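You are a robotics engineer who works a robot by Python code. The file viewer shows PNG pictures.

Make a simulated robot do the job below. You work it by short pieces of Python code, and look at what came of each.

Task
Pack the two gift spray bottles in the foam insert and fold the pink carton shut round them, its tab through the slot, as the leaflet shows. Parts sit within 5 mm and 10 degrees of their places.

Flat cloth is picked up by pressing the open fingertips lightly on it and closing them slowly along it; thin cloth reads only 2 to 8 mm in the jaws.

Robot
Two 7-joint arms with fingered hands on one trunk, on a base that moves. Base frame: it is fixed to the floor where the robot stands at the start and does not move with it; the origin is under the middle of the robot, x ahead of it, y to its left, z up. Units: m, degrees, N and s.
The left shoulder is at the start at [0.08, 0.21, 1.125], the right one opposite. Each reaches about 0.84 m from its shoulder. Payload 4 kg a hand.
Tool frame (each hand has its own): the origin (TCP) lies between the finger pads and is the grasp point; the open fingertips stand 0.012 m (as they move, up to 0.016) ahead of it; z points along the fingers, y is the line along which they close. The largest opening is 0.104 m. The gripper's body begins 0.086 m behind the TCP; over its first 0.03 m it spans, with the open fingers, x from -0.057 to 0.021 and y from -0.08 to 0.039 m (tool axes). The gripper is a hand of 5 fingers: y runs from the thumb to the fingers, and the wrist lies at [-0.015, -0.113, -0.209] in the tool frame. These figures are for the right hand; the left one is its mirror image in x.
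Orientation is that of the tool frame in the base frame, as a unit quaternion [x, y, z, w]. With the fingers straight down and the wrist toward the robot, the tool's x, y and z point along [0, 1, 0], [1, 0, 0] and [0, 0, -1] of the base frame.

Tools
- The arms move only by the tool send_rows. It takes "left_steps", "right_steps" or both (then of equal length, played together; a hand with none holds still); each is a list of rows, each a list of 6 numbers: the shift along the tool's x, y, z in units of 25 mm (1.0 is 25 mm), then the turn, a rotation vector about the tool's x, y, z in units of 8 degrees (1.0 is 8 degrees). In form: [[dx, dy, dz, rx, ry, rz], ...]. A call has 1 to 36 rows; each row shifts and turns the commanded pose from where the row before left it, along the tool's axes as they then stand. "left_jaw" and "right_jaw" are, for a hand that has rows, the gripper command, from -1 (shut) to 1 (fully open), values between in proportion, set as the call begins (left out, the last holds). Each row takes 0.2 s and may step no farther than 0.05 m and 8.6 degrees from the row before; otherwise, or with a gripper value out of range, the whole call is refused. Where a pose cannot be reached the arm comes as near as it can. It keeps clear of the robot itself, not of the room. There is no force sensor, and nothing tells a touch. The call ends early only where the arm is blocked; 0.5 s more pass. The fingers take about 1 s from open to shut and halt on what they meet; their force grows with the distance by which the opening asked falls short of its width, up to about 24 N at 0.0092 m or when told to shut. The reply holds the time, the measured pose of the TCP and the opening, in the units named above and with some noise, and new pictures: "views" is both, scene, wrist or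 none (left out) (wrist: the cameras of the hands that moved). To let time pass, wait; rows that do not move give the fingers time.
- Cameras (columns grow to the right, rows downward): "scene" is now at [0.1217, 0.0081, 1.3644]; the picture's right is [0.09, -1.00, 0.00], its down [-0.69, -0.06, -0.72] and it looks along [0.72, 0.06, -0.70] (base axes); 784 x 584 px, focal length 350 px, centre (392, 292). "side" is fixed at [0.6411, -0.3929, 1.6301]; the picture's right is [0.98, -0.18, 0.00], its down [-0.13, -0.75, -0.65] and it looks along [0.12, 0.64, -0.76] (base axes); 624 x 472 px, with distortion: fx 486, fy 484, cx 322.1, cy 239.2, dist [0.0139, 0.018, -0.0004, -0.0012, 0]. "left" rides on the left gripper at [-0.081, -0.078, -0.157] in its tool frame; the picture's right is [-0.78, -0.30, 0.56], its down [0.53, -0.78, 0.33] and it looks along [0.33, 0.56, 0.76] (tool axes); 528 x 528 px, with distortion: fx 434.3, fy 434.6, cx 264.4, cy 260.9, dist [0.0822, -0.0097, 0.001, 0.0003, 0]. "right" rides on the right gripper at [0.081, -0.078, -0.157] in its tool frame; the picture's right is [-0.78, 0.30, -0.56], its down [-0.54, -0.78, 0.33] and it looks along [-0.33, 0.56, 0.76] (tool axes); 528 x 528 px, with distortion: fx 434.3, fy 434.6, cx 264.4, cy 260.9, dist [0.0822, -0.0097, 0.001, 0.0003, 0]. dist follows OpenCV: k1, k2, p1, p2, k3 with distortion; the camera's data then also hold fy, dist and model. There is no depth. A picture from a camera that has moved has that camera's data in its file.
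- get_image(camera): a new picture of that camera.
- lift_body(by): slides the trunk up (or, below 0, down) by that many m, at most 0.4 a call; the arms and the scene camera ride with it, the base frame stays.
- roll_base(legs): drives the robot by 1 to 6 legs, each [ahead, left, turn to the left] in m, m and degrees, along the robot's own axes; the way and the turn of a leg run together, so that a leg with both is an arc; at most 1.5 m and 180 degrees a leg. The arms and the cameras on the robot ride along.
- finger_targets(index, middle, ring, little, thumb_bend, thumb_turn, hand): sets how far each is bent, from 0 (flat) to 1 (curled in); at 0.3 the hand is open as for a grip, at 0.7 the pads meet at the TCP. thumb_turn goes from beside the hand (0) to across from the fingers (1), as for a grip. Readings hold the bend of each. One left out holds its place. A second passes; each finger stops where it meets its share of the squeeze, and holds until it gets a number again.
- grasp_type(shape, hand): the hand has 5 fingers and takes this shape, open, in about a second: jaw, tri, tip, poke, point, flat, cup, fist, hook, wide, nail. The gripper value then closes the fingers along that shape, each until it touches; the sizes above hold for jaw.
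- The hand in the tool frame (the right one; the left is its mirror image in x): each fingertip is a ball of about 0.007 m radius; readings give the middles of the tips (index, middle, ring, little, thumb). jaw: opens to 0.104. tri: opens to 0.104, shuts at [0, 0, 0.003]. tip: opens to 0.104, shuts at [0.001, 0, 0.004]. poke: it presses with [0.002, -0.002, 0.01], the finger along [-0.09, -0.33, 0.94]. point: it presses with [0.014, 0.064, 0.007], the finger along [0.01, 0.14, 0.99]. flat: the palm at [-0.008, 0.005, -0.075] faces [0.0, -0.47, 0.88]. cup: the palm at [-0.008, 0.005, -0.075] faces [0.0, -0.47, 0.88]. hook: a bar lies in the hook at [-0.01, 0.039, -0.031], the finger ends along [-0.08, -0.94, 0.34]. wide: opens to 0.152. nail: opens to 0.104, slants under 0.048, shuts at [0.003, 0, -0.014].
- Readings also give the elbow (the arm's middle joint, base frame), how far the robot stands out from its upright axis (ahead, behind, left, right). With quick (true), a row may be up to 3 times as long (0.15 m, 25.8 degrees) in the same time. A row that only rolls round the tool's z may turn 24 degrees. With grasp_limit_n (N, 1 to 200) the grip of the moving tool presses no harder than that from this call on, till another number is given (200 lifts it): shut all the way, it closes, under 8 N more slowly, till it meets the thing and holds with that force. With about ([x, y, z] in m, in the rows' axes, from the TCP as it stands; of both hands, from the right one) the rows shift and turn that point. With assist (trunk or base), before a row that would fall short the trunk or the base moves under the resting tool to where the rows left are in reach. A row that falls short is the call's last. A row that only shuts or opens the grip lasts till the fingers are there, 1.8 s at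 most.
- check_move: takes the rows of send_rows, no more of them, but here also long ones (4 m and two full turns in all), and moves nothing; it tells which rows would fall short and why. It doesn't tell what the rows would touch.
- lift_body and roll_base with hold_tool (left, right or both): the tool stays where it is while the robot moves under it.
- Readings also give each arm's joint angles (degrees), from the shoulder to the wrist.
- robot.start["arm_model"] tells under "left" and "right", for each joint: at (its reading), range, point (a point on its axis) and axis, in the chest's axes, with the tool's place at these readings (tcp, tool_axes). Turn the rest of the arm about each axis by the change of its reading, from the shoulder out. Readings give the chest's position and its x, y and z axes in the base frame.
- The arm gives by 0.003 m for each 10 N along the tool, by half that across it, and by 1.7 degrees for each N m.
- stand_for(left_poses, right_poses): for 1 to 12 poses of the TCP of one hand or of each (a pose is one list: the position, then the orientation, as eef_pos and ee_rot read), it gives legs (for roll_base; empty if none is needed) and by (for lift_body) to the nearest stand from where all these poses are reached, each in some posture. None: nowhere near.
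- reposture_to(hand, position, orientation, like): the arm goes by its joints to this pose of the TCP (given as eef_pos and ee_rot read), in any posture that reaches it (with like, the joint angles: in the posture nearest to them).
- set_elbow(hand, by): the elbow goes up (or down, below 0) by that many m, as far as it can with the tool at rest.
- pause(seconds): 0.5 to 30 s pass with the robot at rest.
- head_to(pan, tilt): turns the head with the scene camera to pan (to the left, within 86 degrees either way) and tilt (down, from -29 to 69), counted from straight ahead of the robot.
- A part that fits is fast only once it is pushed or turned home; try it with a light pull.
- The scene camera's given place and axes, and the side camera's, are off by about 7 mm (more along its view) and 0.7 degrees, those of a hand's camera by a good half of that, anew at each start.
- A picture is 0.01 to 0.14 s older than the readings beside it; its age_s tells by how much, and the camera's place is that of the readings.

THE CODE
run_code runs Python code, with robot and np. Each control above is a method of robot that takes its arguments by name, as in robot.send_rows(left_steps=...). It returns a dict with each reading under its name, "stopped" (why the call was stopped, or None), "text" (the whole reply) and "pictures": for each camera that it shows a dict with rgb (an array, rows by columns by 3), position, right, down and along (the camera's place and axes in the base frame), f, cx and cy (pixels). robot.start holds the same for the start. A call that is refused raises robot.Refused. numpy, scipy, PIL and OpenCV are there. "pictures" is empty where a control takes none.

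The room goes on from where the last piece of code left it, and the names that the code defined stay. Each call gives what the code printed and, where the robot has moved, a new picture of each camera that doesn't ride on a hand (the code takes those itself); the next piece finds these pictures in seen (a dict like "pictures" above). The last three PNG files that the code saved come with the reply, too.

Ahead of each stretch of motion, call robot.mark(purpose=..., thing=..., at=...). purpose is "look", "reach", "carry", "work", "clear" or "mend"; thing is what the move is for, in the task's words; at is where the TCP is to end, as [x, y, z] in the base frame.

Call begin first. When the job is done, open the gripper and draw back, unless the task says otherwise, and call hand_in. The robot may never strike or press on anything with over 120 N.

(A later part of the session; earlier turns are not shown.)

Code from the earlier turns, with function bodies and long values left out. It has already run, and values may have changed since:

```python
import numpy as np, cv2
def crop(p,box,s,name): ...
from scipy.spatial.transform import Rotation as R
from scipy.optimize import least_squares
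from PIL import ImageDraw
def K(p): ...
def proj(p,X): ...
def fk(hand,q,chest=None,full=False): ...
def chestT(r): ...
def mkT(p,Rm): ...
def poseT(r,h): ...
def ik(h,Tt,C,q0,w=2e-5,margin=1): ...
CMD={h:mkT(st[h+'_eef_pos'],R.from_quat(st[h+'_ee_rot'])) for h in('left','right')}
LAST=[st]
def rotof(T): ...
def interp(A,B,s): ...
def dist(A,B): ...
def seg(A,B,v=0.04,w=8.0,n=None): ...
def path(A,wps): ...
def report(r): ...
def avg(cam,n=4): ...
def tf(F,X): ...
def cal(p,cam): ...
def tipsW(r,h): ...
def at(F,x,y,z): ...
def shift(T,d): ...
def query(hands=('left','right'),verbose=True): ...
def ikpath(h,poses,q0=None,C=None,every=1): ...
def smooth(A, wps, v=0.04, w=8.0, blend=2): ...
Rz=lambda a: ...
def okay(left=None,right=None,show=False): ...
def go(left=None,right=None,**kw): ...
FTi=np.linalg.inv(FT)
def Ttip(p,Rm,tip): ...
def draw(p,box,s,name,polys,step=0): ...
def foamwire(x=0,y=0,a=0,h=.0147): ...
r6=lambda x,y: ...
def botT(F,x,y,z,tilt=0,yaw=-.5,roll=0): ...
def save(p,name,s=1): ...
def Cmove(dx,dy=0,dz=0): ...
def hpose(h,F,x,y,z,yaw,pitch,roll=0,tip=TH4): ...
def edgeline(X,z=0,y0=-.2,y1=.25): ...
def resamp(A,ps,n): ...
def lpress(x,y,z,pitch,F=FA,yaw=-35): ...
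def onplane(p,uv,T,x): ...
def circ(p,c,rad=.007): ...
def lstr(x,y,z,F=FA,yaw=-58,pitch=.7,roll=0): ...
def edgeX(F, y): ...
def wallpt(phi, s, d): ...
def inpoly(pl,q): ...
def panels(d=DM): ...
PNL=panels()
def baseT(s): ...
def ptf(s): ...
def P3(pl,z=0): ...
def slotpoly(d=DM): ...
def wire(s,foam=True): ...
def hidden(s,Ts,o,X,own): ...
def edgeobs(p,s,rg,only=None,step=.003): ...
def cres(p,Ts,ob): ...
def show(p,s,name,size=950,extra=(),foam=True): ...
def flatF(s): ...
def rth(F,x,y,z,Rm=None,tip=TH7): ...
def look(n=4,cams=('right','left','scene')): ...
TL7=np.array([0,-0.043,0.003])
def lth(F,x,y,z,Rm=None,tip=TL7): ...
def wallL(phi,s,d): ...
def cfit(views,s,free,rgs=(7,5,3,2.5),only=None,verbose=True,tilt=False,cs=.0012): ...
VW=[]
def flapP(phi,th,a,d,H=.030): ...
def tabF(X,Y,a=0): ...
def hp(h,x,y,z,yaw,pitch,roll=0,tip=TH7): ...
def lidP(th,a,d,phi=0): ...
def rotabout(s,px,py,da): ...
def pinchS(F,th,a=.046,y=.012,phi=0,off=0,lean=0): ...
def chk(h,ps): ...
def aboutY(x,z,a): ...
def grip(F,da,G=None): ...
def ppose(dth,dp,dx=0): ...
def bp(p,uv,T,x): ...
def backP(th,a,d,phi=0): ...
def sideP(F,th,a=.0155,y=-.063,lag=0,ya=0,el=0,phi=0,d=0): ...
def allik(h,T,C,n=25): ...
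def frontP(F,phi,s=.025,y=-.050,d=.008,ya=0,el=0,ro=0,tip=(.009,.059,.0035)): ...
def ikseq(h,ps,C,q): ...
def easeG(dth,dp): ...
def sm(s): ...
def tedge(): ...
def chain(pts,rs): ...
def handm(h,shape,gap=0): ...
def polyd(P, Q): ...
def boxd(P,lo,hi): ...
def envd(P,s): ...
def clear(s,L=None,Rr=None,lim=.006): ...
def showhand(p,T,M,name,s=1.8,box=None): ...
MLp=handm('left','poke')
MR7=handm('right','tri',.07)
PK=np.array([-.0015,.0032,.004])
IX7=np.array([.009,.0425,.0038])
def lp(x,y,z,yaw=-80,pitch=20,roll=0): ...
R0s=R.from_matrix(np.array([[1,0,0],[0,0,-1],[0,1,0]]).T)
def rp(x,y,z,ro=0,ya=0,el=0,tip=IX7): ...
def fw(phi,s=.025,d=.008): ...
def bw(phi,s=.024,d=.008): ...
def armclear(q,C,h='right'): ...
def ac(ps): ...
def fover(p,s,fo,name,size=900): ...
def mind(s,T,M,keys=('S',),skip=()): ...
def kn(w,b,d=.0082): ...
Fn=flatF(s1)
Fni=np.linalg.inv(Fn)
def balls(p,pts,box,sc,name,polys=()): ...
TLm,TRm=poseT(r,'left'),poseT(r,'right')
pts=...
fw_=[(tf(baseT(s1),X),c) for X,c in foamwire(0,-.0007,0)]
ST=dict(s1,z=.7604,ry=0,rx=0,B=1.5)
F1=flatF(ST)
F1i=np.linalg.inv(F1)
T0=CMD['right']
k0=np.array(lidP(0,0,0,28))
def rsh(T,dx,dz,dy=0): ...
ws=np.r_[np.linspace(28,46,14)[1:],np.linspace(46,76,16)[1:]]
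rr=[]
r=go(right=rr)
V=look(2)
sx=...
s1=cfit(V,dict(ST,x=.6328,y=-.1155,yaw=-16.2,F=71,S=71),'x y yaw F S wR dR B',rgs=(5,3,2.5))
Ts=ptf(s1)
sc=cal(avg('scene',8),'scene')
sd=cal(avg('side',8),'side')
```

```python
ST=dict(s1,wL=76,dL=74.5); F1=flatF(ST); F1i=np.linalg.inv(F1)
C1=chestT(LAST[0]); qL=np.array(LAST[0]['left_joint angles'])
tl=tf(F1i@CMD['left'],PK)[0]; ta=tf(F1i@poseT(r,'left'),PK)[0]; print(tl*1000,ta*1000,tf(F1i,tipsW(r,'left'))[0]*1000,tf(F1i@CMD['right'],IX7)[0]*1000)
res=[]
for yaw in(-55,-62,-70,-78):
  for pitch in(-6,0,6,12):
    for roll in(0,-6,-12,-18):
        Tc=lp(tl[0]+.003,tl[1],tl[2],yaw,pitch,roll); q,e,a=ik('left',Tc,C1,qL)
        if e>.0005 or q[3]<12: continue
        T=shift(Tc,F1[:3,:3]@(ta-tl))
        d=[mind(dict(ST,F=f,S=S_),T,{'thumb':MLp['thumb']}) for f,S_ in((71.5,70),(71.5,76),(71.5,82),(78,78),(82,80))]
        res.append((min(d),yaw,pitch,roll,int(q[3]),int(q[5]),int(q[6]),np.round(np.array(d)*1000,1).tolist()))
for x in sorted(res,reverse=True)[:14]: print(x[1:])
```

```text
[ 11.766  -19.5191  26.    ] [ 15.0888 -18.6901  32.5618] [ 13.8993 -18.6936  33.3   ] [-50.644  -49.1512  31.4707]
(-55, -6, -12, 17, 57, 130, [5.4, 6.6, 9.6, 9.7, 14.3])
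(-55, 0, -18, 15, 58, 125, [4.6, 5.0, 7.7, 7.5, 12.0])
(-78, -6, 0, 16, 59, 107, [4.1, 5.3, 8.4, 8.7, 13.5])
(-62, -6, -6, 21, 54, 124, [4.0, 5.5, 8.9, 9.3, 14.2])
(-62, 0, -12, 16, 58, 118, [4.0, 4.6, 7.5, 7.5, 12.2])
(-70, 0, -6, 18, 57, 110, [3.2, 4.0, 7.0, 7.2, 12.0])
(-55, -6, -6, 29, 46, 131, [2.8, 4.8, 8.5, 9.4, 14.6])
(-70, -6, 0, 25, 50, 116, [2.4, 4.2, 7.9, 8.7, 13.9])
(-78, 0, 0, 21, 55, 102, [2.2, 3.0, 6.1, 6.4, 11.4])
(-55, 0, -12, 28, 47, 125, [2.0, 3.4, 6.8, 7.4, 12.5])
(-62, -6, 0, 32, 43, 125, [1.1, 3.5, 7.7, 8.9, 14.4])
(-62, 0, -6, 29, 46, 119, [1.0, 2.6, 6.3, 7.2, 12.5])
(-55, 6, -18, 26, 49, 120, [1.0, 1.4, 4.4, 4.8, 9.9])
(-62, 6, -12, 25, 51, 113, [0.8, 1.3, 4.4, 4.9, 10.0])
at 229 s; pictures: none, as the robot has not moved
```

```python
qR=np.array(LAST[0]['right_joint angles']); bx,by,bh=LAST[0]['robot x, y, heading']; B0=mkT([bx,by,0],Rz(bh))
TIPX=(.002,.058,.004)
keysR=[CMD['right'],rp(-.062,-.056,.030,0,24),rp(-.055,-.115,.030,0,20),rp(.0,-.125,.020,0,10),shift(sideP(F1,0,y=-.10),[0,0,.002]),sideP(F1,0,y=-.0645)]+[sideP(F1,t,y=-.0645) for t in(45,90,130)]+[sideP(F1,100,y=-.095),rp(bw(0)[0],-.085,-.012,30,tip=TIPX),rp(bw(0)[0],-.064,bw(0)[1],30,tip=TIPX),rp(bw(55,.019)[0],-.055,bw(55,.019)[1],83,0,10,tip=TIPX)]
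pathR=path(keysR[0],[(T,.02,8) for T in keysR[1:]])
keysL=[lp(tl[0]+.003,tl[1],tl[2],-80,12,-10),lp(.058,-.004,.045,-65,22),lp(.043,-.004,.031,-65,22),lp(.017,.03,.027,-50,14),lp(-.018,-.025,.04,-50,25)]
def stand(dx,dh,dz):
    B1=B0@mkT([dx,dx*np.radians(dh)/2,dz],Rz(dh)); return B1@np.linalg.inv(B0)@C1
for dx,dh,dz in((0,0,0),(.04,0,0),(.04,-5,0),(.07,0,0),(.07,0,.03),(.07,-5,.03),(.10,0,.04),(.10,-5,.04),(.10,5,.04)):
    q=qR.copy()
    for s_ in(.33,.66,1): q,_,_=ik('right',keysR[0],stand(dx*s_,dh*s_,dz*s_),q)
    C=stand(dx,dh,dz); Q,w=ikseq('right',pathR,C,q); cl=[armclear(q_,C) for q_ in Q]
    Q2,w2=ikseq('left',keysL,C,qL)
    print(dx,dh,dz,'R err %.1f q4min %d q6 %d q1max %d clear %.3f@%d first %.3f'%(w,Q[:,3].min(),Q[:,5].min(),Q[:,0].max(),min(cl),np.argmin(cl),cl[0]),'elbow0',fk('right',Q[0],C,True)[1][3].round(2),'L %.1f'%w2,Q2[:,3].round(0).astype(int).tolist())
print(len(pathR))
for o in((-80,12,-10),(-85,12,-6),(-78,10,-14),(-90,12,-4)):
    T=shift(lp(tl[0]+.003,tl[1],tl[2],*o),F1[:3,:3]@(ta-tl)); print(o,[round(mind(dict(ST,F=f,S=S_),T,{'thumb':MLp['thumb']})*1000,1) for f,S_ in((71.5,70),(71.5,76),(71.5,82),(78,78),(82,80),(87,80))])
```

```text
0 0 0 R err 0.0 q4min 16 q6 -103 q1max 82 clear 0.075@5 first 0.118 elbow0 [ 0.17 -0.15  0.83] L 5.2 [3, 29, 34, 59, 72]
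0.04 0 0 R err 0.0 q4min 31 q6 -111 q1max 83 clear 0.075@6 first 0.152 elbow0 [ 0.2  -0.1   0.84] L 0.0 [25, 46, 50, 70, 81]
0.04 -5 0 R err 0.0 q4min 27 q6 -107 q1max 80 clear 0.074@49 first 0.140 elbow0 [ 0.19 -0.12  0.84] L 0.0 [36, 54, 57, 75, 85]
0.07 0 0 R err 0.8 q4min 39 q6 -113 q1max 82 clear 0.080@27 first 0.171 elbow0 [ 0.23 -0.08  0.85] L 0.0 [39, 56, 59, 77, 87]
0.07 0 0.03 R err 0.0 q4min 25 q6 -113 q1max 82 clear 0.108@7 first 0.190 elbow0 [ 0.22 -0.07  0.88] L 0.0 [34, 52, 55, 74, 83]
0.07 -5 0.03 R err 0.0 q4min 21 q6 -110 q1max 79 clear 0.105@44 first 0.184 elbow0 [ 0.21 -0.08  0.88] L 0.0 [44, 59, 62, 79, 88]
0.1 0 0.04 R err 0.4 q4min 28 q6 -113 q1max 80 clear 0.127@8 first 0.208 elbow0 [ 0.25 -0.04  0.9 ] L 0.0 [44, 59, 62, 79, 87]
0.1 -5 0.04 R err 0.0 q4min 25 q6 -113 q1max 77 clear 0.119@7 first 0.203 elbow0 [ 0.23 -0.06  0.9 ] L 0.0 [52, 66, 68, 84, 91]
0.1 5 0.04 R err 0.0 q4min 29 q6 -113 q1max 84 clear 0.125@22 first 0.212 elbow0 [ 0.27 -0.03  0.9 ] L 0.0 [35, 52, 55, 74, 82]
55
(-80, 12, -10) [np.float64(5.3), np.float64(3.6), np.float64(4.4), np.float64(2.9), np.float64(6.5), np.float64(10.7)]
(-85, 12, -6) [np.float64(5.7), np.float64(3.8), np.float64(4.4), np.float64(2.7), np.float64(6.2), np.float64(10.4)]
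(-78, 10, -14) [np.float64(7.0), np.float64(5.5), np.float64(6.3), np.float64(4.6), np.float64(7.8), np.float64(11.7)]
(-90, 12, -4) [np.float64(7.2), np.float64(5.1), np.float64(5.4), np.float64(3.3), np.float64(6.2), np.float64(10.0)]
at 229 s; pictures: none, as the robot has not moved
```

```python
o4=(-62,1,-12)
TL2=lp(tl[0]+.004,tl[1]-.001,tl[2]+.0008,*o4); print(ikpath('left',[TL2])[:2])
l=seg(CMD['left'],TL2,n=5)
T0=CMD['right']; k0=np.array(lidP(0,0,0,72))
rr=[T0]*4+[rsh(T0,*(np.array(lidP(0,0,0,w))-k0-[0,.0008*(w-72)/11])) for w in np.linspace(72,82,9)[1:]]
print(ac(rr))
r=go(l,rr); print(r['t'],r['right_elbow'],r['chest axes'][1])
for h in('left','right'): print(h,(tf(F1i,tipsW(r,h))[0]*1000).round(1).tolist())
V=look(2)
for f,S_,d_ in((82,80,88),(80,70,78)):
    sx=cfit(V,dict(ST,F=f,S=S_,dR=d_),'x y yaw F S wR dR',rgs=(10,7,5,3,2.5))
print(clear(sx,(poseT(r,'left'),MLp),(poseT(r,'right'),MR7),lim=.006))
crop(V[0],(30,90,330,390),3,'r.png'); crop(V[1],(170,130,528,488),2.5,'l.png')
```

```text
(array([ -23.,   82., -133.,   18.,   -8.,   57.,  118.]), array([0., 0.]))
(np.float64(0.108), array([ 77.,  -4., -45., 113.,  47., -91., 114.]), array([ 0.171, -0.161,  0.829]))
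left pos [ 0.6448 -0.1348  0.7905] err mm [ 1.1  1.2 -0.2] deg 0.3 gap 0.0 q [-21.9, 82.7, -128.3, 20.1, -14.1, 56.2, 119.7]
right pos [ 0.5662 -0.1467  0.8349] err mm [-0.3  0.3 -0. ] deg 0.4 gap 0.0692 q [79.5, -4.9, -46.3, 113.3, 47.4, -92.1, 113.3]
232.0 [0.1737, -0.1538, 0.8283] [-0.0915, 0.9958, 0.0009]
left [13.5, -16.2, 28.1]
right [-46.1, -49.2, 33.7]
x=0.6340 y=-0.1170 yaw=-13.7(0.1) F=79.3(0.5) S=82.1(0.7) wR=72.5(0.5) dR=92.3(1.5) [(106, 1.32), (41, 0.69), (228, 0.57)] cam off [[-0.6, -0.5, 0.8], [1.6, -0.2, 1.1], [-1.0, 0.7, -1.0]]
x=0.6338 y=-0.1171 yaw=-13.7(0.2) F=78.5(0.5) S=68.1(0.9) wR=73.2(0.5) dR=66.5(1.0) [(102, 1.32), (40, 0.71), (234, 0.51)] cam off [[0.3, -0.0, 0.2], [0.9, -0.8, 0.1], [-1.2, 0.8, -1.4]]
Lindex-botR:-5.8 Lthumb-S:-5.8 Rindex-S:-0.2 Rindex-F:-0.2 Lindex-foam:4.7
at 232 s; pictures: scene, side, r.png, l.png
```

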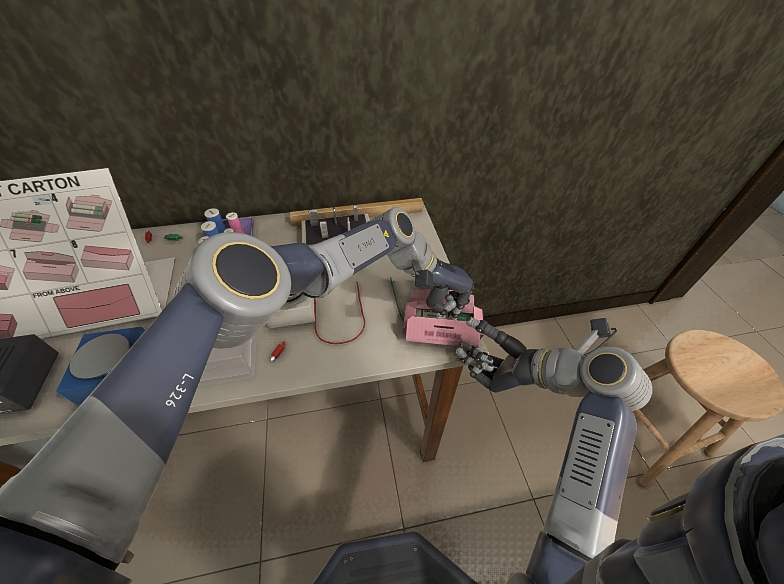

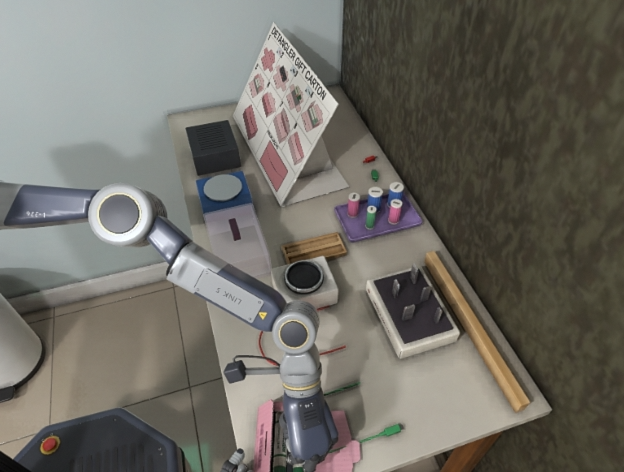

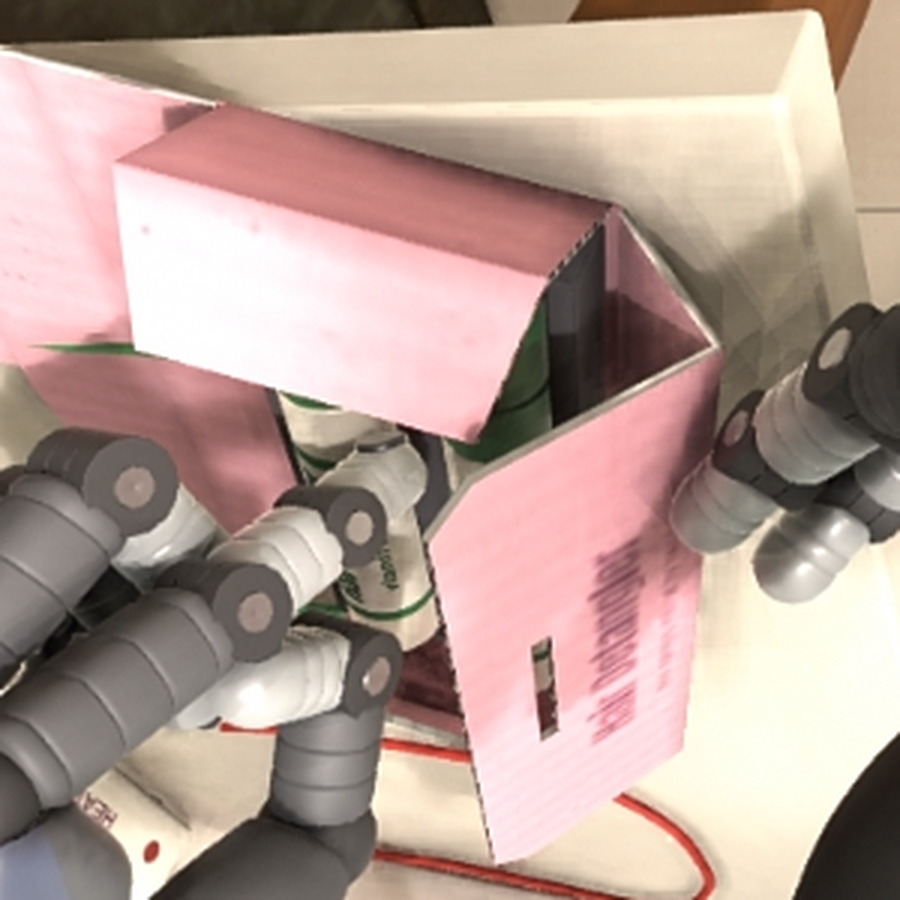

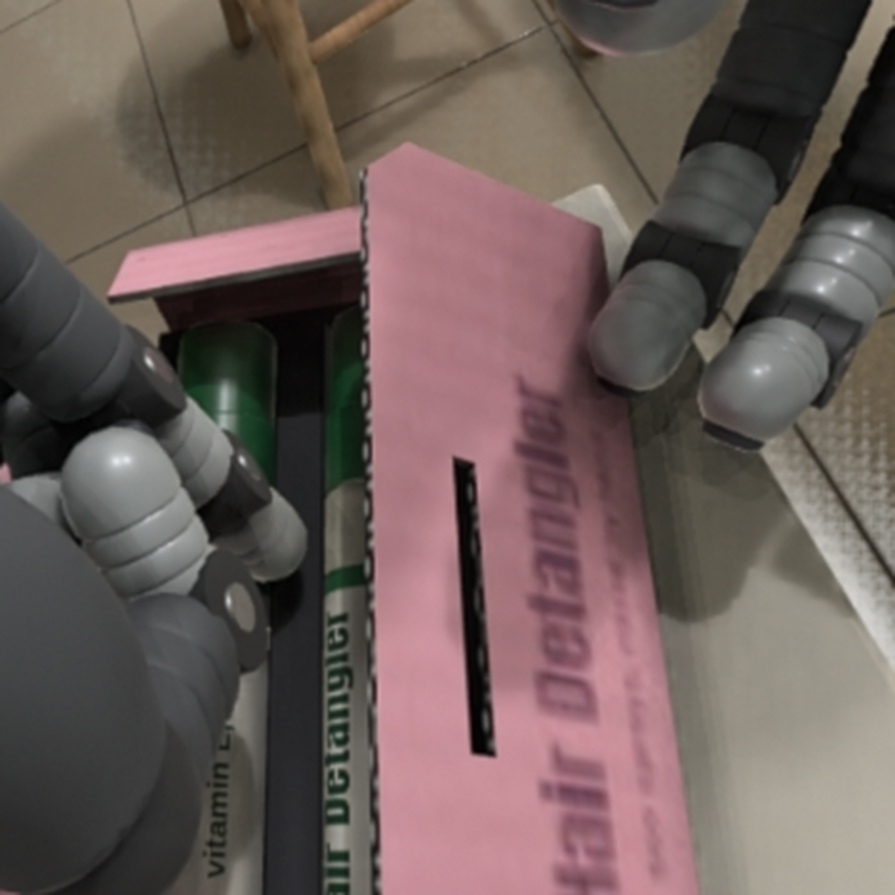

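```python
g=at(F1,.011,0,0)
for f,yw,dx in((42,-11,.011),(48,-9,.009),(38,-12,.014)):
    g=at(F1,dx,0,0)
    sx=cfit(V,dict(ST,x=g[0],y=g[1],yaw=yw,F=f,S=85),'x y yaw F S',rgs=(14,10,7,5,3,2.5))
    if f==42: s1=sx; VA=list(VW)
s1=cfit(V,s1,'x y yaw F S B wR dR',rgs=(5,3,2.5)); print((FTi@flatF(s1))[:2,3])
print(clear(s1,(poseT(r,'left'),MLp),(poseT(r,'right'),MR7),lim=.008))
fover(VW[0],s1,(0.0,-.0007,0),'r.png',900); fover(VW[1],s1,(0.0,-.0007,0),'l.png',800)
```

```text
x=0.6435 y=-0.1182 yaw=-9.6(0.1) F=43.7(0.3) S=82.1(0.4) [(189, 0.36), (135, 0.3), (234, 0.29)] cam off [[0.4, 1.1, -1.0], [0.1, -1.3, -2.1], [-0.5, 0.2, 0.4]]
x=0.6434 y=-0.1182 yaw=-9.6(0.1) F=43.8(0.3) S=82.0(0.4) [(189, 0.36), (135, 0.31), (234, 0.3)] cam off [[0.4, 1.1, -1.0], [0.1, -1.4, -2.1], [-0.5, 0.3, 0.3]]
x=0.6435 y=-0.1182 yaw=-9.6(0.1) F=43.8(0.3) S=82.1(0.4) [(189, 0.36), (135, 0.32), (234, 0.29)] cam off [[0.4, 1.1, -1.0], [0.2, -1.4, -2.1], [-0.5, 0.2, 0.4]]
x=0.6432 y=-0.1181 yaw=-9.6(0.1) F=44.3(0.3) S=81.5(0.4) B=2.7(0.3) wR=70.6(0.2) dR=69.7(0.5) [(190, 0.27), (136, 0.2), (233, 0.3)] cam off [[0.3, 1.1, -1.0], [0.1, -1.4, -1.9], [-0.4, 0.3, 0.4]]
[0.0839 0.0734]
Lindex-botR:0.1 Rindex-S:0.7 Rindex-F:2.6 Lindex-botF:3.9 Lindex-foam:4.7
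at 232 s; pictures: r.png, l.png
```

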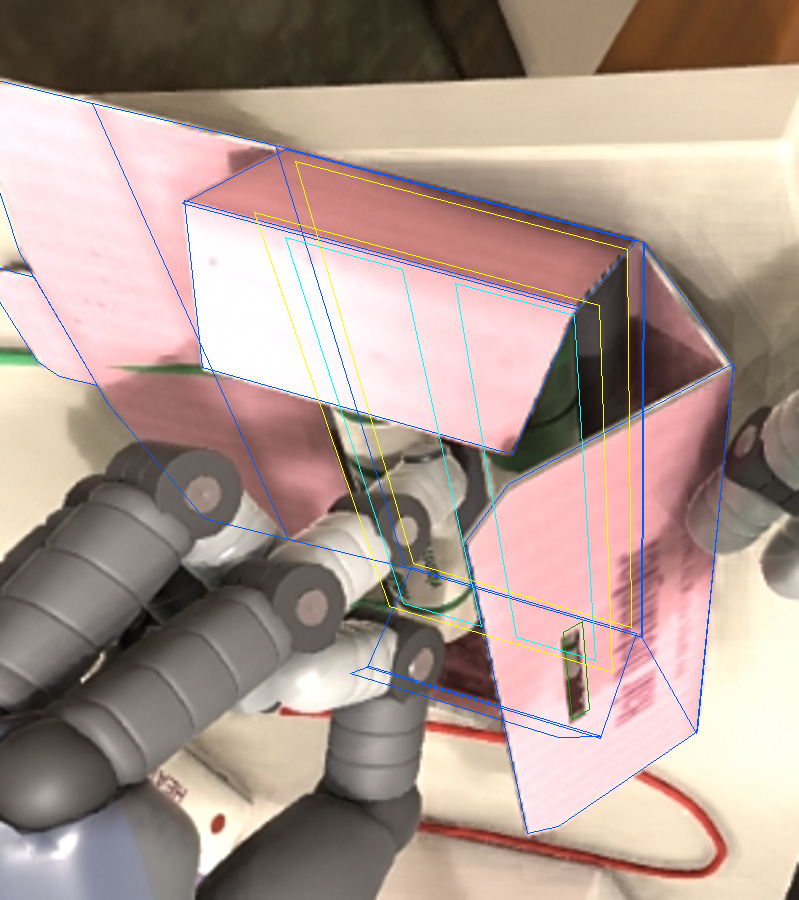

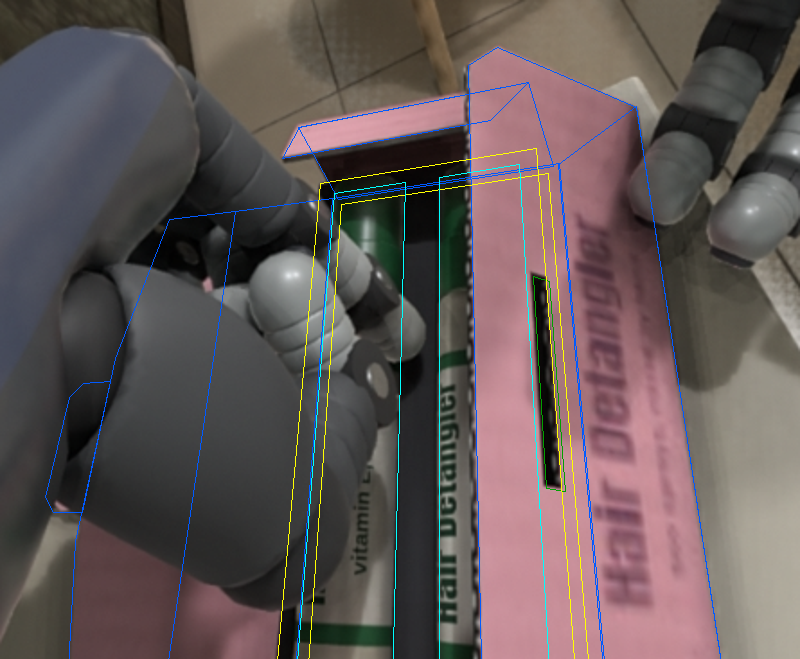

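```python
ST=dict(s1); F1=flatF(ST); F1i=np.linalg.inv(F1)
F3=tabF(.066,.069,-26); F3i=np.linalg.inv(F3)
C1=chestT(LAST[0]); qR=np.array(LAST[0]['right_joint angles']); qL=np.array(LAST[0]['left_joint angles'])
def top(F,x,y,z,pitch=0,yaw=0,roll=0,tip=(0,0,.0035)): return hpose('left',F,x,y,z,yaw,pitch,roll,tip=np.array(tip))
def rq(F,x,y,z,ro=0,ya=0,el=0,tip=IX7):
    return Ttip(at(F,x,y,z),rotof(F)*R.from_euler('z',-ya,degrees=True)*R.from_euler('x',-el,degrees=True)*R.from_euler('y',-ro,degrees=True)*R0s,np.array(tip))
keysR=[shift(CMD['right'],[0,0,.04]),rq(F3,-.03,-.125,.03,0,16),sideP(F3,0,y=-.10),sideP(F3,0,y=-.061),sideP(F3,22,y=-.061,phi=25,lag=10),sideP(F3,22,y=-.061,phi=55,lag=10),sideP(F3,70,y=-.061,phi=35,lag=10),sideP(F3,120,y=-.061,phi=15,lag=10),sideP(F3,91,y=-.10,phi=28),rq(F3,-.015,-.05,.042,90,0,12,tip=(0,-.058,.003))]
pathR=path(keysR[0],[(T,.02,8) for T in keysR[1:]])
keysL=[shift(CMD['left'],[0,0,.04]),top(F1,-.017,-.005,.08),top(F1,-.017,-.005,.02),top(F3,-.017,-.005,.023),top(F3,.050,0,.045,10,tip=(0,.042,.004)),top(F3,.033,0,.026,22,tip=(0,.042,.004)),top(F3,.008,.012,.02,-7),top(F3,.0,.012,.026,0),hpose('left',F3,0,.085,.02,-45,50,tip=TL7)]
pathL=path(keysL[0],[(T,.02,8) for T in keysL[1:]])
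for dx,dh,dz in((.04,0,.04),(.07,0,.04),(.07,-5,.04),(.10,0,.04),(.10,-5,.04),(.13,0,.04),(.13,-5,.04),(.13,0,.02)):
    C=stand(dx,dh,dz); q=qR.copy()
    Q,w=ikseq('right',pathR[6:],C,ik('right',pathR[6],C,q)[0]); cl=[armclear(q_,C) for q_ in Q]
    Q2,w2=ikseq('left',pathL,C,qL)
    print(dx,dh,dz,'R err %.1f q4min %d q6 %d..%d q7 %d..%d clear %.3f@%d'%(w,Q[:,3].min(),Q[:,5].min(),Q[:,5].max(),Q[:,6].min(),Q[:,6].max(),min(cl),np.argmin(cl)),'| L %.1f q4 %d..%d q6 %d..%d step %d'%(w2,Q2[:,3].min(),Q2[:,3].max(),Q2[:,5].min(),Q2[:,5].max(),np.abs(np.diff(Q2,axis=0)).max()))
C=stand(.10,0,.04); Q2,w2=ikseq('left',pathL,C,qL); print(Q2[::3].round(0))
```

```text
0.04 0 0.04 R err 5.4 q4min 3 q6 -105..-65 q7 -99..90 clear 0.112@34 | L 20.1 q4 48..81 q6 -57..34 step 87
0.07 0 0.04 R err 0.0 q4min 5 q6 -108..-70 q7 -99..86 clear 0.116@1 | L 16.2 q4 57..86 q6 -61..28 step 91
0.07 -5 0.04 R err 1.6 q4min 3 q6 -107..-66 q7 -100..89 clear 0.112@34 | L 16.8 q4 64..91 q6 -65..24 step 85
0.1 0 0.04 R err 0.0 q4min 18 q6 -113..-77 q7 -94..82 clear 0.124@2 | L 12.4 q4 65..91 q6 -65..22 step 88
0.1 -5 0.04 R err 0.0 q4min 15 q6 -109..-72 q7 -96..85 clear 0.118@1 | L 13.1 q4 71..95 q6 -69..18 step 81
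0.13 0 0.04 R err 0.0 q4min 26 q6 -113..-78 q7 -88..84 clear 0.124@1 | L 14.1 q4 72..95 q6 -70..16 step 81
0.13 -5 0.04 R err 0.0 q4min 25 q6 -113..-73 q7 -89..81 clear 0.132@21 | L 9.6 q4 78..100 q6 -73..12 step 76
0.13 0 0.02 R err 0.0 q4min 36 q6 -113..-76 q7 -81..88 clear 0.105@1 | L 14.0 q4 73..98 q6 -69..17 step 84
[[ -15.   99. -139.   65.  -11.   22.  136.]
 [ -18.  105. -146.   75.  -25.    7.  171.]
 [ -28.  109. -146.   83.   69.  -32.  104.]
 [ -35.  105. -146.   80.   73.  -46.  115.]
 [ -34.   99. -146.   78.   64.  -44.  118.]
 [ -33.   99. -146.   82.   46.  -49.  128.]
 [ -32.   92. -144.   83.   34.  -57.  135.]
 [ -26.   95. -136.   72.   73.  -42.   92.]
 [ -16.   93. -136.   88.   25.  -45.  123.]
 [  -0.   83. -136.   91.  -23.  -44.  137.]
 [   7.   78. -143.   82.  -70.  -48.  165.]]
at 232 s; pictures: none, as the robot has not moved
```

```python
for dz in(.01,.02,.04): print(clear(ST,(shift(poseT(r,'left'),[0,0,dz]),MLp),(shift(poseT(r,'right'),[0,0,dz]),MR7),lim=.008))
robot.mark(purpose='clear',thing='pink carton (both fingers off, elbow higher)',at=[float(x) for x in CMD['left'][:3,3]+[0,0,.04]])
r=robot.lift_body(by=.04); print(r.get('stopped'),r['t'])
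for h in('left','right'): CMD[h]=poseT(r,h)
Qy=query()
for h in Qy: CMD[h]=Qy[h][0]
report(r)
bx,by,bh=r['robot x, y, heading']; B0=mkT([bx,by,0],Rz(bh)); C1=chestT(r)
qR=np.array(r['right_joint angles']); qL=np.array(r['left_joint angles'])
leg=[.12,.012,0]; Mv=B0@mkT([.12,.012,0],Rz(0))@np.linalg.inv(B0); Mvi=np.linalg.inv(Mv)
RH=rq(F3,.02,-.135,.012,0,12); RH0=Mvi@RH
rr=smooth(CMD['right'],[(shift(interp(CMD['right'],RH0,.4),[-.01,-.015,.005]),.02,8),(RH0,.02,8)],blend=1)
print('right',chk('right',rr),ac(rr),RH0[:3,3])
LH=top(F1,-.014,-.005,.085,3); LH0=Mvi@LH; print(LH0[:3,3])
for q in allik('left',LH0,C1,14): print(q.round(0),fk('left',q,C1,True)[1][3].round(2))
for rl in(0,15,-15,30,-30):
    M_=shift(interp(CMD['left'],LH0,.5),[0,0,.02]); M_[:3,:3]=(R.from_rotvec(F1[:3,0]*np.radians(rl))*rotof(M_)).as_matrix()
    l=smooth(CMD['left'],[(M_,.02,7),(LH0,.02,7)],blend=1)
    Q2,w2=ikseq('left',l,C1,qL); print(rl,len(l),chk('left',l)[:120],Q2[-1].round(0),'min|q6|',np.abs(Q2[:,5]).min().round(0),'step',np.abs(np.diff(Q2,axis=0)).max().round(0))
```

```text
Rindex-S:6.6 Lindex-botR:7.8


None 233.1
left true cmd - my cmd mm [-0.4 -0.4  2.1] deg [-0.08  0.12 -0.34] rms 0.22
right true cmd - my cmd mm [ 0.5 -0.2  1.3] deg [ 0.05  0.06 -0.03] rms 0.25
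left pos [ 0.6442 -0.1355  0.8288] err mm [ 0.4  0.4 -2.1] deg 0.4 gap 0.0 q [-21.7, 82.3, -125.8, 19.9, -16.9, 56.5, 120.1]
right pos [ 0.566  -0.1467  0.8735] err mm [-0.5  0.2 -1.3] deg 0.1 gap 0.0697 q [80.3, -4.9, -47.1, 113.1, 47.3, -92.1, 113.3]
right every row is in reach (np.float64(0.116), array([  97.,    8.,  -37.,   91.,   58., -114.,   81.]), array([ 0.184, -0.217,  0.868])) [ 0.475  -0.2817  0.8149]
[ 0.5101 -0.1441  0.8489]
[  76.  -65.  -94.   82.  109.   51. -170.] [ 0.1  -0.04  1.04]
[-56.  33.  -7.  82. -25. -87.  43.] [0.25 0.12 0.91]
[  79.  -54. -109.   82.  -61.  -62.   16.] [ 0.12 -0.01  0.99]
[-101.   54.   71.   82.  119.   62. -164.] [ 0.12 -0.01  0.99]
[ -30.  102. -132.   82. -116.   59.  -66.] [0.43 0.12 1.24]
[ 76. -65. -94.  82. -71. -51.  10.] [ 0.1  -0.04  1.04]
[ -24.   93. -119.   82.   54.  -68.  108.] [0.45 0.15 1.19]
[  84.  -45. -124.   82.  -52.  -70.   21.] [0.14 0.02 0.95]
[-23.  49. -64.  82.   6. -91.  69.] [0.37 0.18 0.96]
[ 76. -65. -94.  82. -71. -51.  10.] [ 0.1  -0.04  1.04]
[  76.  -65.  -94.   82.  109.   51. -170.] [ 0.1  -0.04  1.04]
0 10 left hand would fall short: row 5, 6, 7, 8, 9, 10 (row 5: joint 3, 7 at its end (1 is at the shoulder); short by 0.016 m [ -38.  109. -145.   82.   72.  -50.  119.] min|q6| 6.0 step 89.0
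15 12 left hand would fall short: row 5, 6, 7, 8, 9, 10, 11, 12 (row 5: joint 5, 7 at its end (1 is at the shoulder); short by [ -33.  105. -138.   82.   68.  -55.  116.] min|q6| 4.0 step 88.0
-15 12 left hand would fall short: row 10 (row 10: the arm would meet the robot's body; short by 0.011 m and 7.0 degrees; anoth [ -38.  108. -145.   82.   72.  -50.  119.] min|q6| 2.0 step 23.0
30 14 left hand would fall short: row 6, 7, 8, 9, 10, 11, 12, 13, 14 (row 6: joint 5, 7 at its end (1 is at the shoulder); sho [ -40.   80. -146.    3.  -18.   65.  171.] min|q6| 33.0 step 35.0
-30 14 every row is in reach [ -36.  108. -143.   82.   71.  -51.  118.] min|q6| 0.0 step 14.0
at 233 s; pictures: scene, side
```

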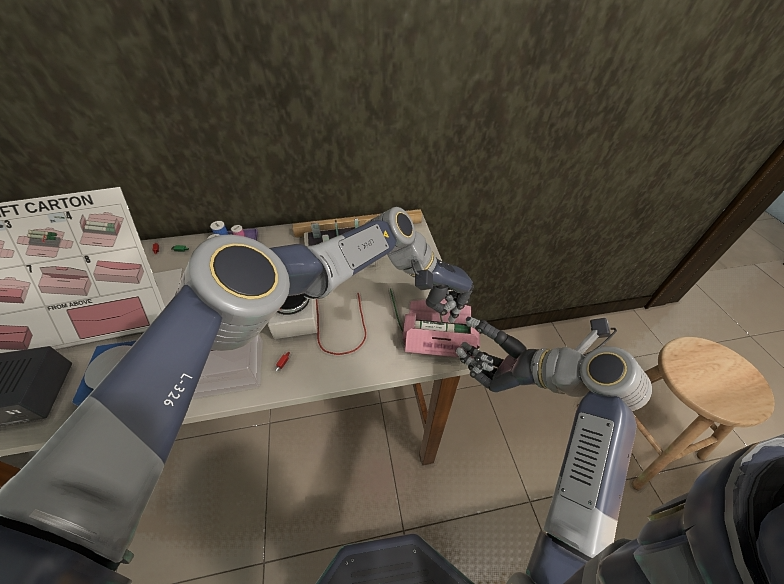

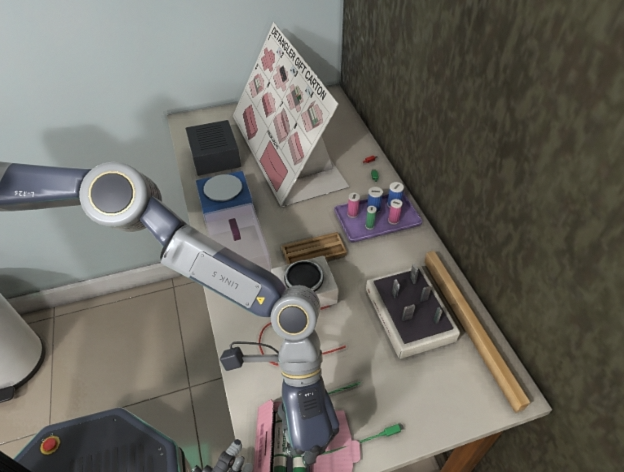

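```python
RH=rq(F3,.035,-.135,.012,12,14); RH0=Mvi@RH
rr=smooth(CMD['right'],[(shift(interp(CMD['right'],RH0,.4),[-.008,-.015,.005]),.02,8),(RH0,.02,8)],blend=1)
print('right',chk('right',rr),ac(rr),[clear(ST,None,(T,MR7)) for T in rr])
LH=top(F1,-.014,-.005,.095,3); LH0=Mvi@LH
for q0 in([-23,49,-64,82,6,-91,69],[-22,62,-82,82,20,-86,80],[-22,75,-97,82,35,-80,92]):
    q,e,a=ik('left',LH0,C1,np.array(q0,float)); print(q.round(0),fk('left',q,C1,True)[1][3].round(2))
    for s_ in np.linspace(0,1,7):
        T=fk('left',qL+(q-qL)*s_,C1); print('  ',(tf(F1i,T[:3,3])[0]*1000).round(0),clear(ST,(T,MLp),(rr[-1],MR7),lim=.012))
```

```text
right every row is in reach (np.float64(0.125), array([  95.,    2.,  -30.,   94.,   55., -108.,   69.]), array([ 0.187, -0.184,  0.867])) ['', '', '', '', '', '', '', '', '', '']
[-23.  50. -63.  83.   7. -93.  69.] [0.38 0.18 0.97]
   [  1. -17.  72.] 
   [  -1. -108.   59.] 
   [  -4. -165.   71.] 
   [  -9. -179.   88.] 
   [ -26. -156.   96.] 
   [ -65. -109.   97.] 
   [-127.  -48.   98.] 
[-18.  62. -80.  83.  21. -89.  81.] [0.42 0.19 1.02]
   [  1. -17.  72.] 
   [ 10. -97.  70.] 
   [  16. -143.   84.] 
   [  13. -153.   95.] 
   [ -10. -134.   97.] 
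   [-57. -98.  94.] 
   [-127.  -48.   98.] 
[-18.  76. -96.  83.  36. -83.  93.] [0.45 0.18 1.1 ]
   [  1. -17.  72.] 
   [ 16. -93.  85.] 
   [  26. -136.  105.] 
   [  23. -146.  117.] 
   [  -1. -130.  113.] 
   [-53. -96. 102.] 
   [-127.  -48.   98.]
at 233 s; pictures: scene, side
```

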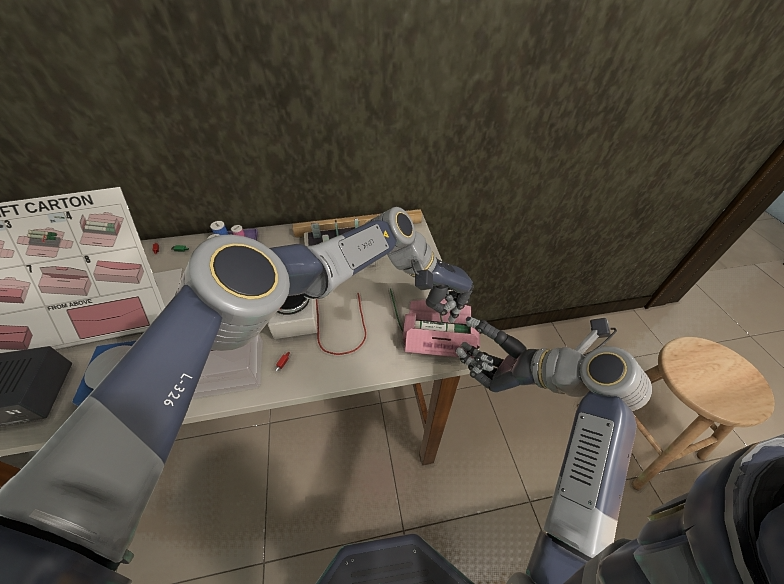

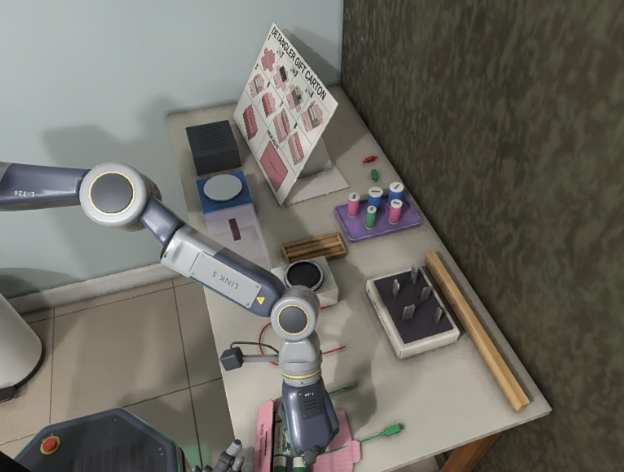

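```python
TLc=CMD['left']; print(fk('left',qL,C1,True)[1][3].round(3))
def swivel(q,T,C,dq3):
    q=q.copy()
    for k in range(int(abs(dq3)/5)):
        t=q.copy(); t[2]+=5*np.sign(dq3); t[4]-=5*np.sign(dq3); q=ik('left',T,C,t)[0]
    return q
for dq in(0,30,50,70,90):
    q=swivel(qL,TLc,C1,dq); print(dq,q.round(0),fk('left',q,C1,True)[1][3].round(3))
    for rl in(10,0,-10,-20):
        M_=shift(interp(TLc,LH0,.5),[0,0,.012]); M_[:3,:3]=(R.from_rotvec(F1[:3,0]*np.radians(rl))*rotof(M_)).as_matrix()
        l=smooth(TLc,[(M_,.015,6),(LH0,.015,6)],blend=1)
        Q2,w2=ikseq('left',l,C1,q); print('   ',rl,len(l),Q2[-1].round(0),'err %.1f'%w2,'min|q6|',np.abs(Q2[:,5]).min().round(0),'step',np.abs(np.diff(Q2,axis=0)).max().round(0),fk('left',Q2[-1],C1,True)[1][3].round(2))
```

```text
[0.45  0.16  1.139]
0 [ -22.   82. -126.   20.  -17.   56.  120.] [0.45  0.16  1.139]
    10 13 [ -34.  108. -139.   83.   70.  -54.  116.] err 25.3 min|q6| 0.0 step 86.0 [0.41 0.1  1.27]
    0 12 [ -38.  110. -145.   83.   74.  -50.  118.] err 17.1 min|q6| 1.0 step 86.0 [0.4  0.09 1.29]
    -10 13 [ -38.  110. -145.   83.   74.  -50.  118.] err 1.3 min|q6| 1.0 step 67.0 [0.4  0.09 1.29]
    -20 15 [ -37.  110. -145.   83.   74.  -50.  118.] err 0.0 min|q6| 2.0 step 19.0 [0.4  0.09 1.29]
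30 [-21.  78. -98.  18. -47.  59. 124.] [0.447 0.17  1.106]
    10 13 [ -34.  108. -139.   83.   70.  -54.  116.] err 25.3 min|q6| 0.0 step 86.0 [0.41 0.1  1.27]
    0 12 [ -38.  110. -145.   83.   74.  -50.  118.] err 17.1 min|q6| 1.0 step 86.0 [0.4  0.09 1.29]
    -10 13 [ -38.  110. -145.   83.   74.  -50.  118.] err 1.3 min|q6| 1.0 step 67.0 [0.4  0.09 1.29]
    -20 15 [ -37.  110. -145.   83.   74.  -50.  118.] err 0.0 min|q6| 2.0 step 28.0 [0.4  0.09 1.29]
50 [-21.  74. -79.  18. -67.  62. 126.] [0.441 0.171 1.084]
    10 13 [ -34.  108. -139.   83.   70.  -54.  116.] err 25.3 min|q6| 0.0 step 86.0 [0.41 0.1  1.27]
    0 12 [ -38.  110. -145.   83.   74.  -50.  118.] err 17.1 min|q6| 1.0 step 86.0 [0.4  0.09 1.29]
    -10 13 [ -38.  110. -145.   83.   74.  -50.  118.] err 1.3 min|q6| 1.0 step 67.0 [0.4  0.09 1.29]
    -20 15 [ -37.  110. -145.   83.   74.  -50.  118.] err 0.0 min|q6| 2.0 step 28.0 [0.4  0.09 1.29]
70 [-22.  72. -59.  18. -87.  65. 127.] [0.433 0.165 1.064]
    10 13 [ -69.   20.   40.   94. -163.   63.  171.] err 41.5 min|q6| 57.0 step 29.0 [0.19 0.14 0.88]
    0 12 [ -69.   20.   40.   94. -163.   63.  171.] err 41.5 min|q6| 55.0 step 37.0 [0.19 0.14 0.88]
    -10 13 [ -69.   20.   40.   94. -163.   63.  171.] err 41.5 min|q6| 53.0 step 26.0 [0.19 0.14 0.88]
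    -20 15 [ -69.   20.   40.   94. -163.   63.  171.] err 41.5 min|q6| 50.0 step 24.0 [0.19 0.14 0.88]
90 [ -24.   69.  -39.   18. -106.   68.  127.] [0.423 0.152 1.047]
    10 13 [ -69.   20.   40.   94. -163.   63.  171.] err 41.5 min|q6| 63.0 step 22.0 [0.19 0.14 0.88]
    0 12 [ -69.   20.   40.   94. -163.   63.  171.] err 41.5 min|q6| 63.0 step 23.0 [0.19 0.14 0.88]
    -10 13 [ -69.   20.   40.   94. -163.   63.  171.] err 41.5 min|q6| 63.0 step 26.0 [0.19 0.14 0.88]
    -20 15 [ -69.   20.   40.   94. -163.   63.  171.] err 41.5 min|q6| 59.0 step 22.0 [0.19 0.14 0.88]
at 233 s; pictures: none, as the robot has not moved
```

```python
qT=ik('left',LH0,C1,np.array([-20,66,-86,82,24,-86,84.]))[0]; print(qT.round(0))
l=[];QQ=[]
N=20
for i in range(1,N+1):
    s_=i/N; q=qL+(qT-qL)*s_
    goal=TLc[:3,3]+(LH0[:3,3]-TLc[:3,3])*s_**1.6+np.array([0,-.02,.035])*np.sin(np.pi*s_)
    def f(d):
        t=q.copy(); t[[0,1,3]]+=d; return np.r_[(fk('left',t,C1)[:3,3]-goal)*1000,d*.3]
    d=least_squares(f,np.zeros(3)).x; q[[0,1,3]]+=d; QQ.append(q); l.append(fk('left',q,C1))
E0=TLc@np.linalg.inv(fk('left',qL,C1))
l=[interp(E0,np.eye(4),(i+1)/N)@T for i,T in enumerate(l)]; l[-1]=LH0
print(np.array(QQ)[::3].round(0))
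print([tuple(np.round(dist(a,b),3)) for a,b in zip([TLc]+l,l)][::3])
rr_=resamp(CMD['right'],rr,10)+[rr[-1]]*10
print([(tf(F1i,T[:3,3])[0]*1000).round(0).tolist() for T in l[::2]])
print([clear(ST,(a,MLp),(b,MR7),lim=.012) for a,b in zip(l,rr_)])
print(okay(l,rr_,show=True))
```

```text
[-18.  66. -85.  83.  26. -88.  85.]
[[ -17.   83. -124.   28.  -15.   49.  118.]
 [  -5.   83. -118.   49.   -8.   28.  113.]
 [   3.   78. -111.   66.   -2.    6.  108.]
 [   7.   71. -105.   78.    4.  -16.  102.]
 [   5.   66.  -99.   86.   11.  -37.   97.]
 [  -1.   65.  -93.   90.   17.  -59.   92.]
 [ -13.   65.  -87.   86.   23.  -81.   86.]]
[(np.float64(0.006), np.float64(5.731)), (np.float64(0.007), np.float64(5.619)), (np.float64(0.007), np.float64(5.402)), (np.float64(0.007), np.float64(4.708)), (np.float64(0.008), np.float64(4.056)), (np.float64(0.01), np.float64(4.545)), (np.float64(0.011), np.float64(5.98))]
[[5.0, -22.0, 75.0], [1.0, -29.0, 86.0], [-6.0, -36.0, 97.0], [-16.0, -42.0, 106.0], [-27.0, -47.0, 112.0], [-41.0, -50.0, 115.0], [-57.0, -51.0, 115.0], [-75.0, -52.0, 112.0], [-95.0, -51.0, 108.0], [-116.0, -49.0, 102.0]]
['', '', '', '', '', '', '', '', '', '', '', '', '', '', '', '', '', '', '', '']
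every row is in reach
True
at 233 s; pictures: scene, side
```

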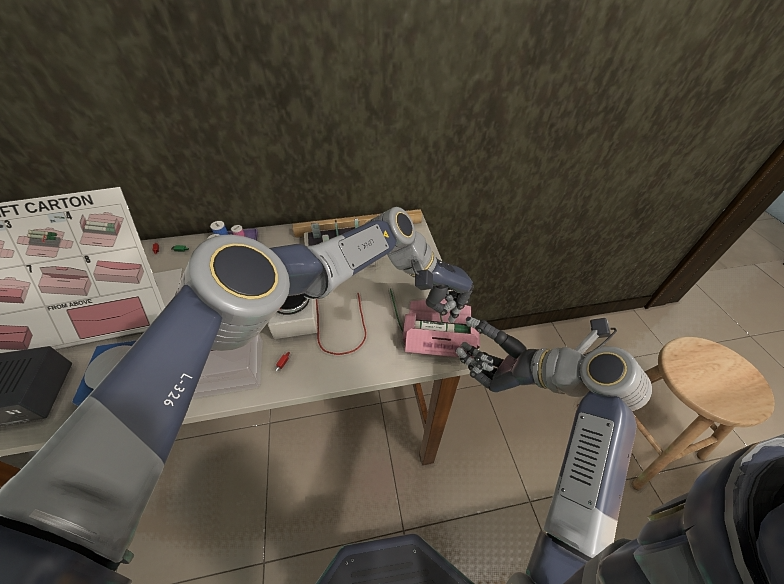

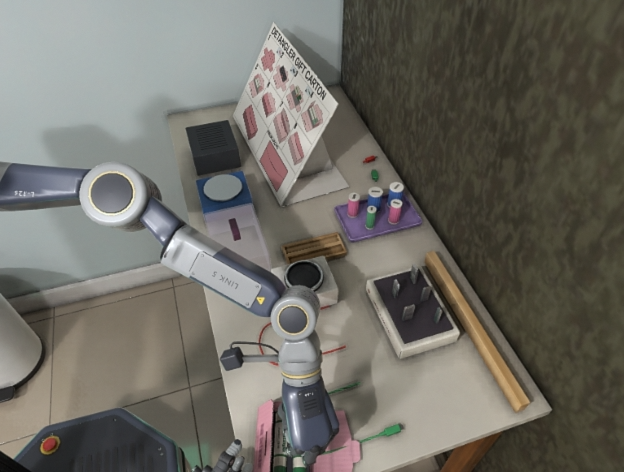

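```python
l=resamp(TLc,l,16); rr_=resamp(CMD['right'],rr,13)
robot.mark(purpose='reach',thing='front wall of the pink carton (grip across the carton)',at=[float(x) for x in LH[:3,3]])
r=go(l,rr_); print(r['t'],r['right_elbow'],r['left_elbow'],r['chest axes'][1],armclear(np.array(r['right_joint angles']),chestT(r)))
if not r.get('stopped') and dist(poseT(r,'left'),LH0)[0]<.005:
    r=robot.grasp_type(shape='jaw',hand='left'); print(r['left_fingertips'])
    r=robot.roll_base(legs=[leg]); print(r.get('stopped'),r['t'],r['robot x, y, heading'])
    for h in('left','right'): CMD[h]=poseT(r,h)
    Qy=query()
    for h in Qy: CMD[h]=Qy[h][0]
    report(r); print(r['right_elbow'],r['left_elbow'])
    V=look(3); s1=cfit(V,ST,'x y yaw F S B')
    fover(VW[1],s1,(0.0,-.0007,0),'l.png',900); draw(VW[0],(0,0,528,528),1.6,'r.png',wire(s1,False)+tedge())
```

```text
left pos [ 0.5091 -0.1438  0.8591] err mm [-1.   0.3  0.2] deg 0.5 gap 0.0 q [-21.2, 89.6, -111.2, 83.5, 50.2, -74.0, 103.6]
right pos [ 0.4824 -0.281   0.8127] err mm [0.4 0.5 0.6] deg 0.2 gap 0.0697 q [90.1, 1.9, -24.8, 94.9, 55.0, -109.1, 69.3]
236.8 [0.1899, -0.1824, 0.867] [0.4521, 0.1635, 1.1711] [-0.0915, 0.9958, 0.0015] 0.1248393683895665
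[[-0.006, 0.0559, 0.0036], [0.0114, 0.0528, 0.0037], [0.0271, 0.0511, 0.0015], [0.042, 0.0484, -0.0154], [-0.0019, -0.057, 0.0028]]
None 239.5 [0.217, 0.0327, 5.5]
left true cmd - my cmd mm [-1.5 -1.2 -0.7] deg [-0.15 -0.12  0.02] rms 0.22
right true cmd - my cmd mm [-0.9  0.5  0.3] deg [ 0.02  0.09 -0.11] rms 0.26
left pos [ 0.6307 -0.1197  0.8593] err mm [1.5 1.2 0.7] deg 0.2 gap 0.1021 q [-21.1, 89.6, -111.2, 83.4, 50.3, -73.9, 103.4]
right pos [ 0.6021 -0.2591  0.8118] err mm [ 0.9 -0.5 -0.3] deg 0.1 gap 0.0697 q [90.0, 1.9, -24.9, 94.9, 55.0, -109.1, 69.3]
[0.3083, -0.1573, 0.8648] [0.5708, 0.1859, 1.1702]
x=0.6437 y=-0.1188 yaw=-9.8(0.1) F=42.6(0.4) S=83.4(0.5) B=2.9(0.2) [(213, 0.42), (233, 0.21), (94, 0.19)] cam off [[-0.7, 0.2, -1.4], [-0.0, -0.4, -0.4], [0.7, 0.2, 0.3]]
at 240 s; pictures: scene, side, l.png, r.png
```

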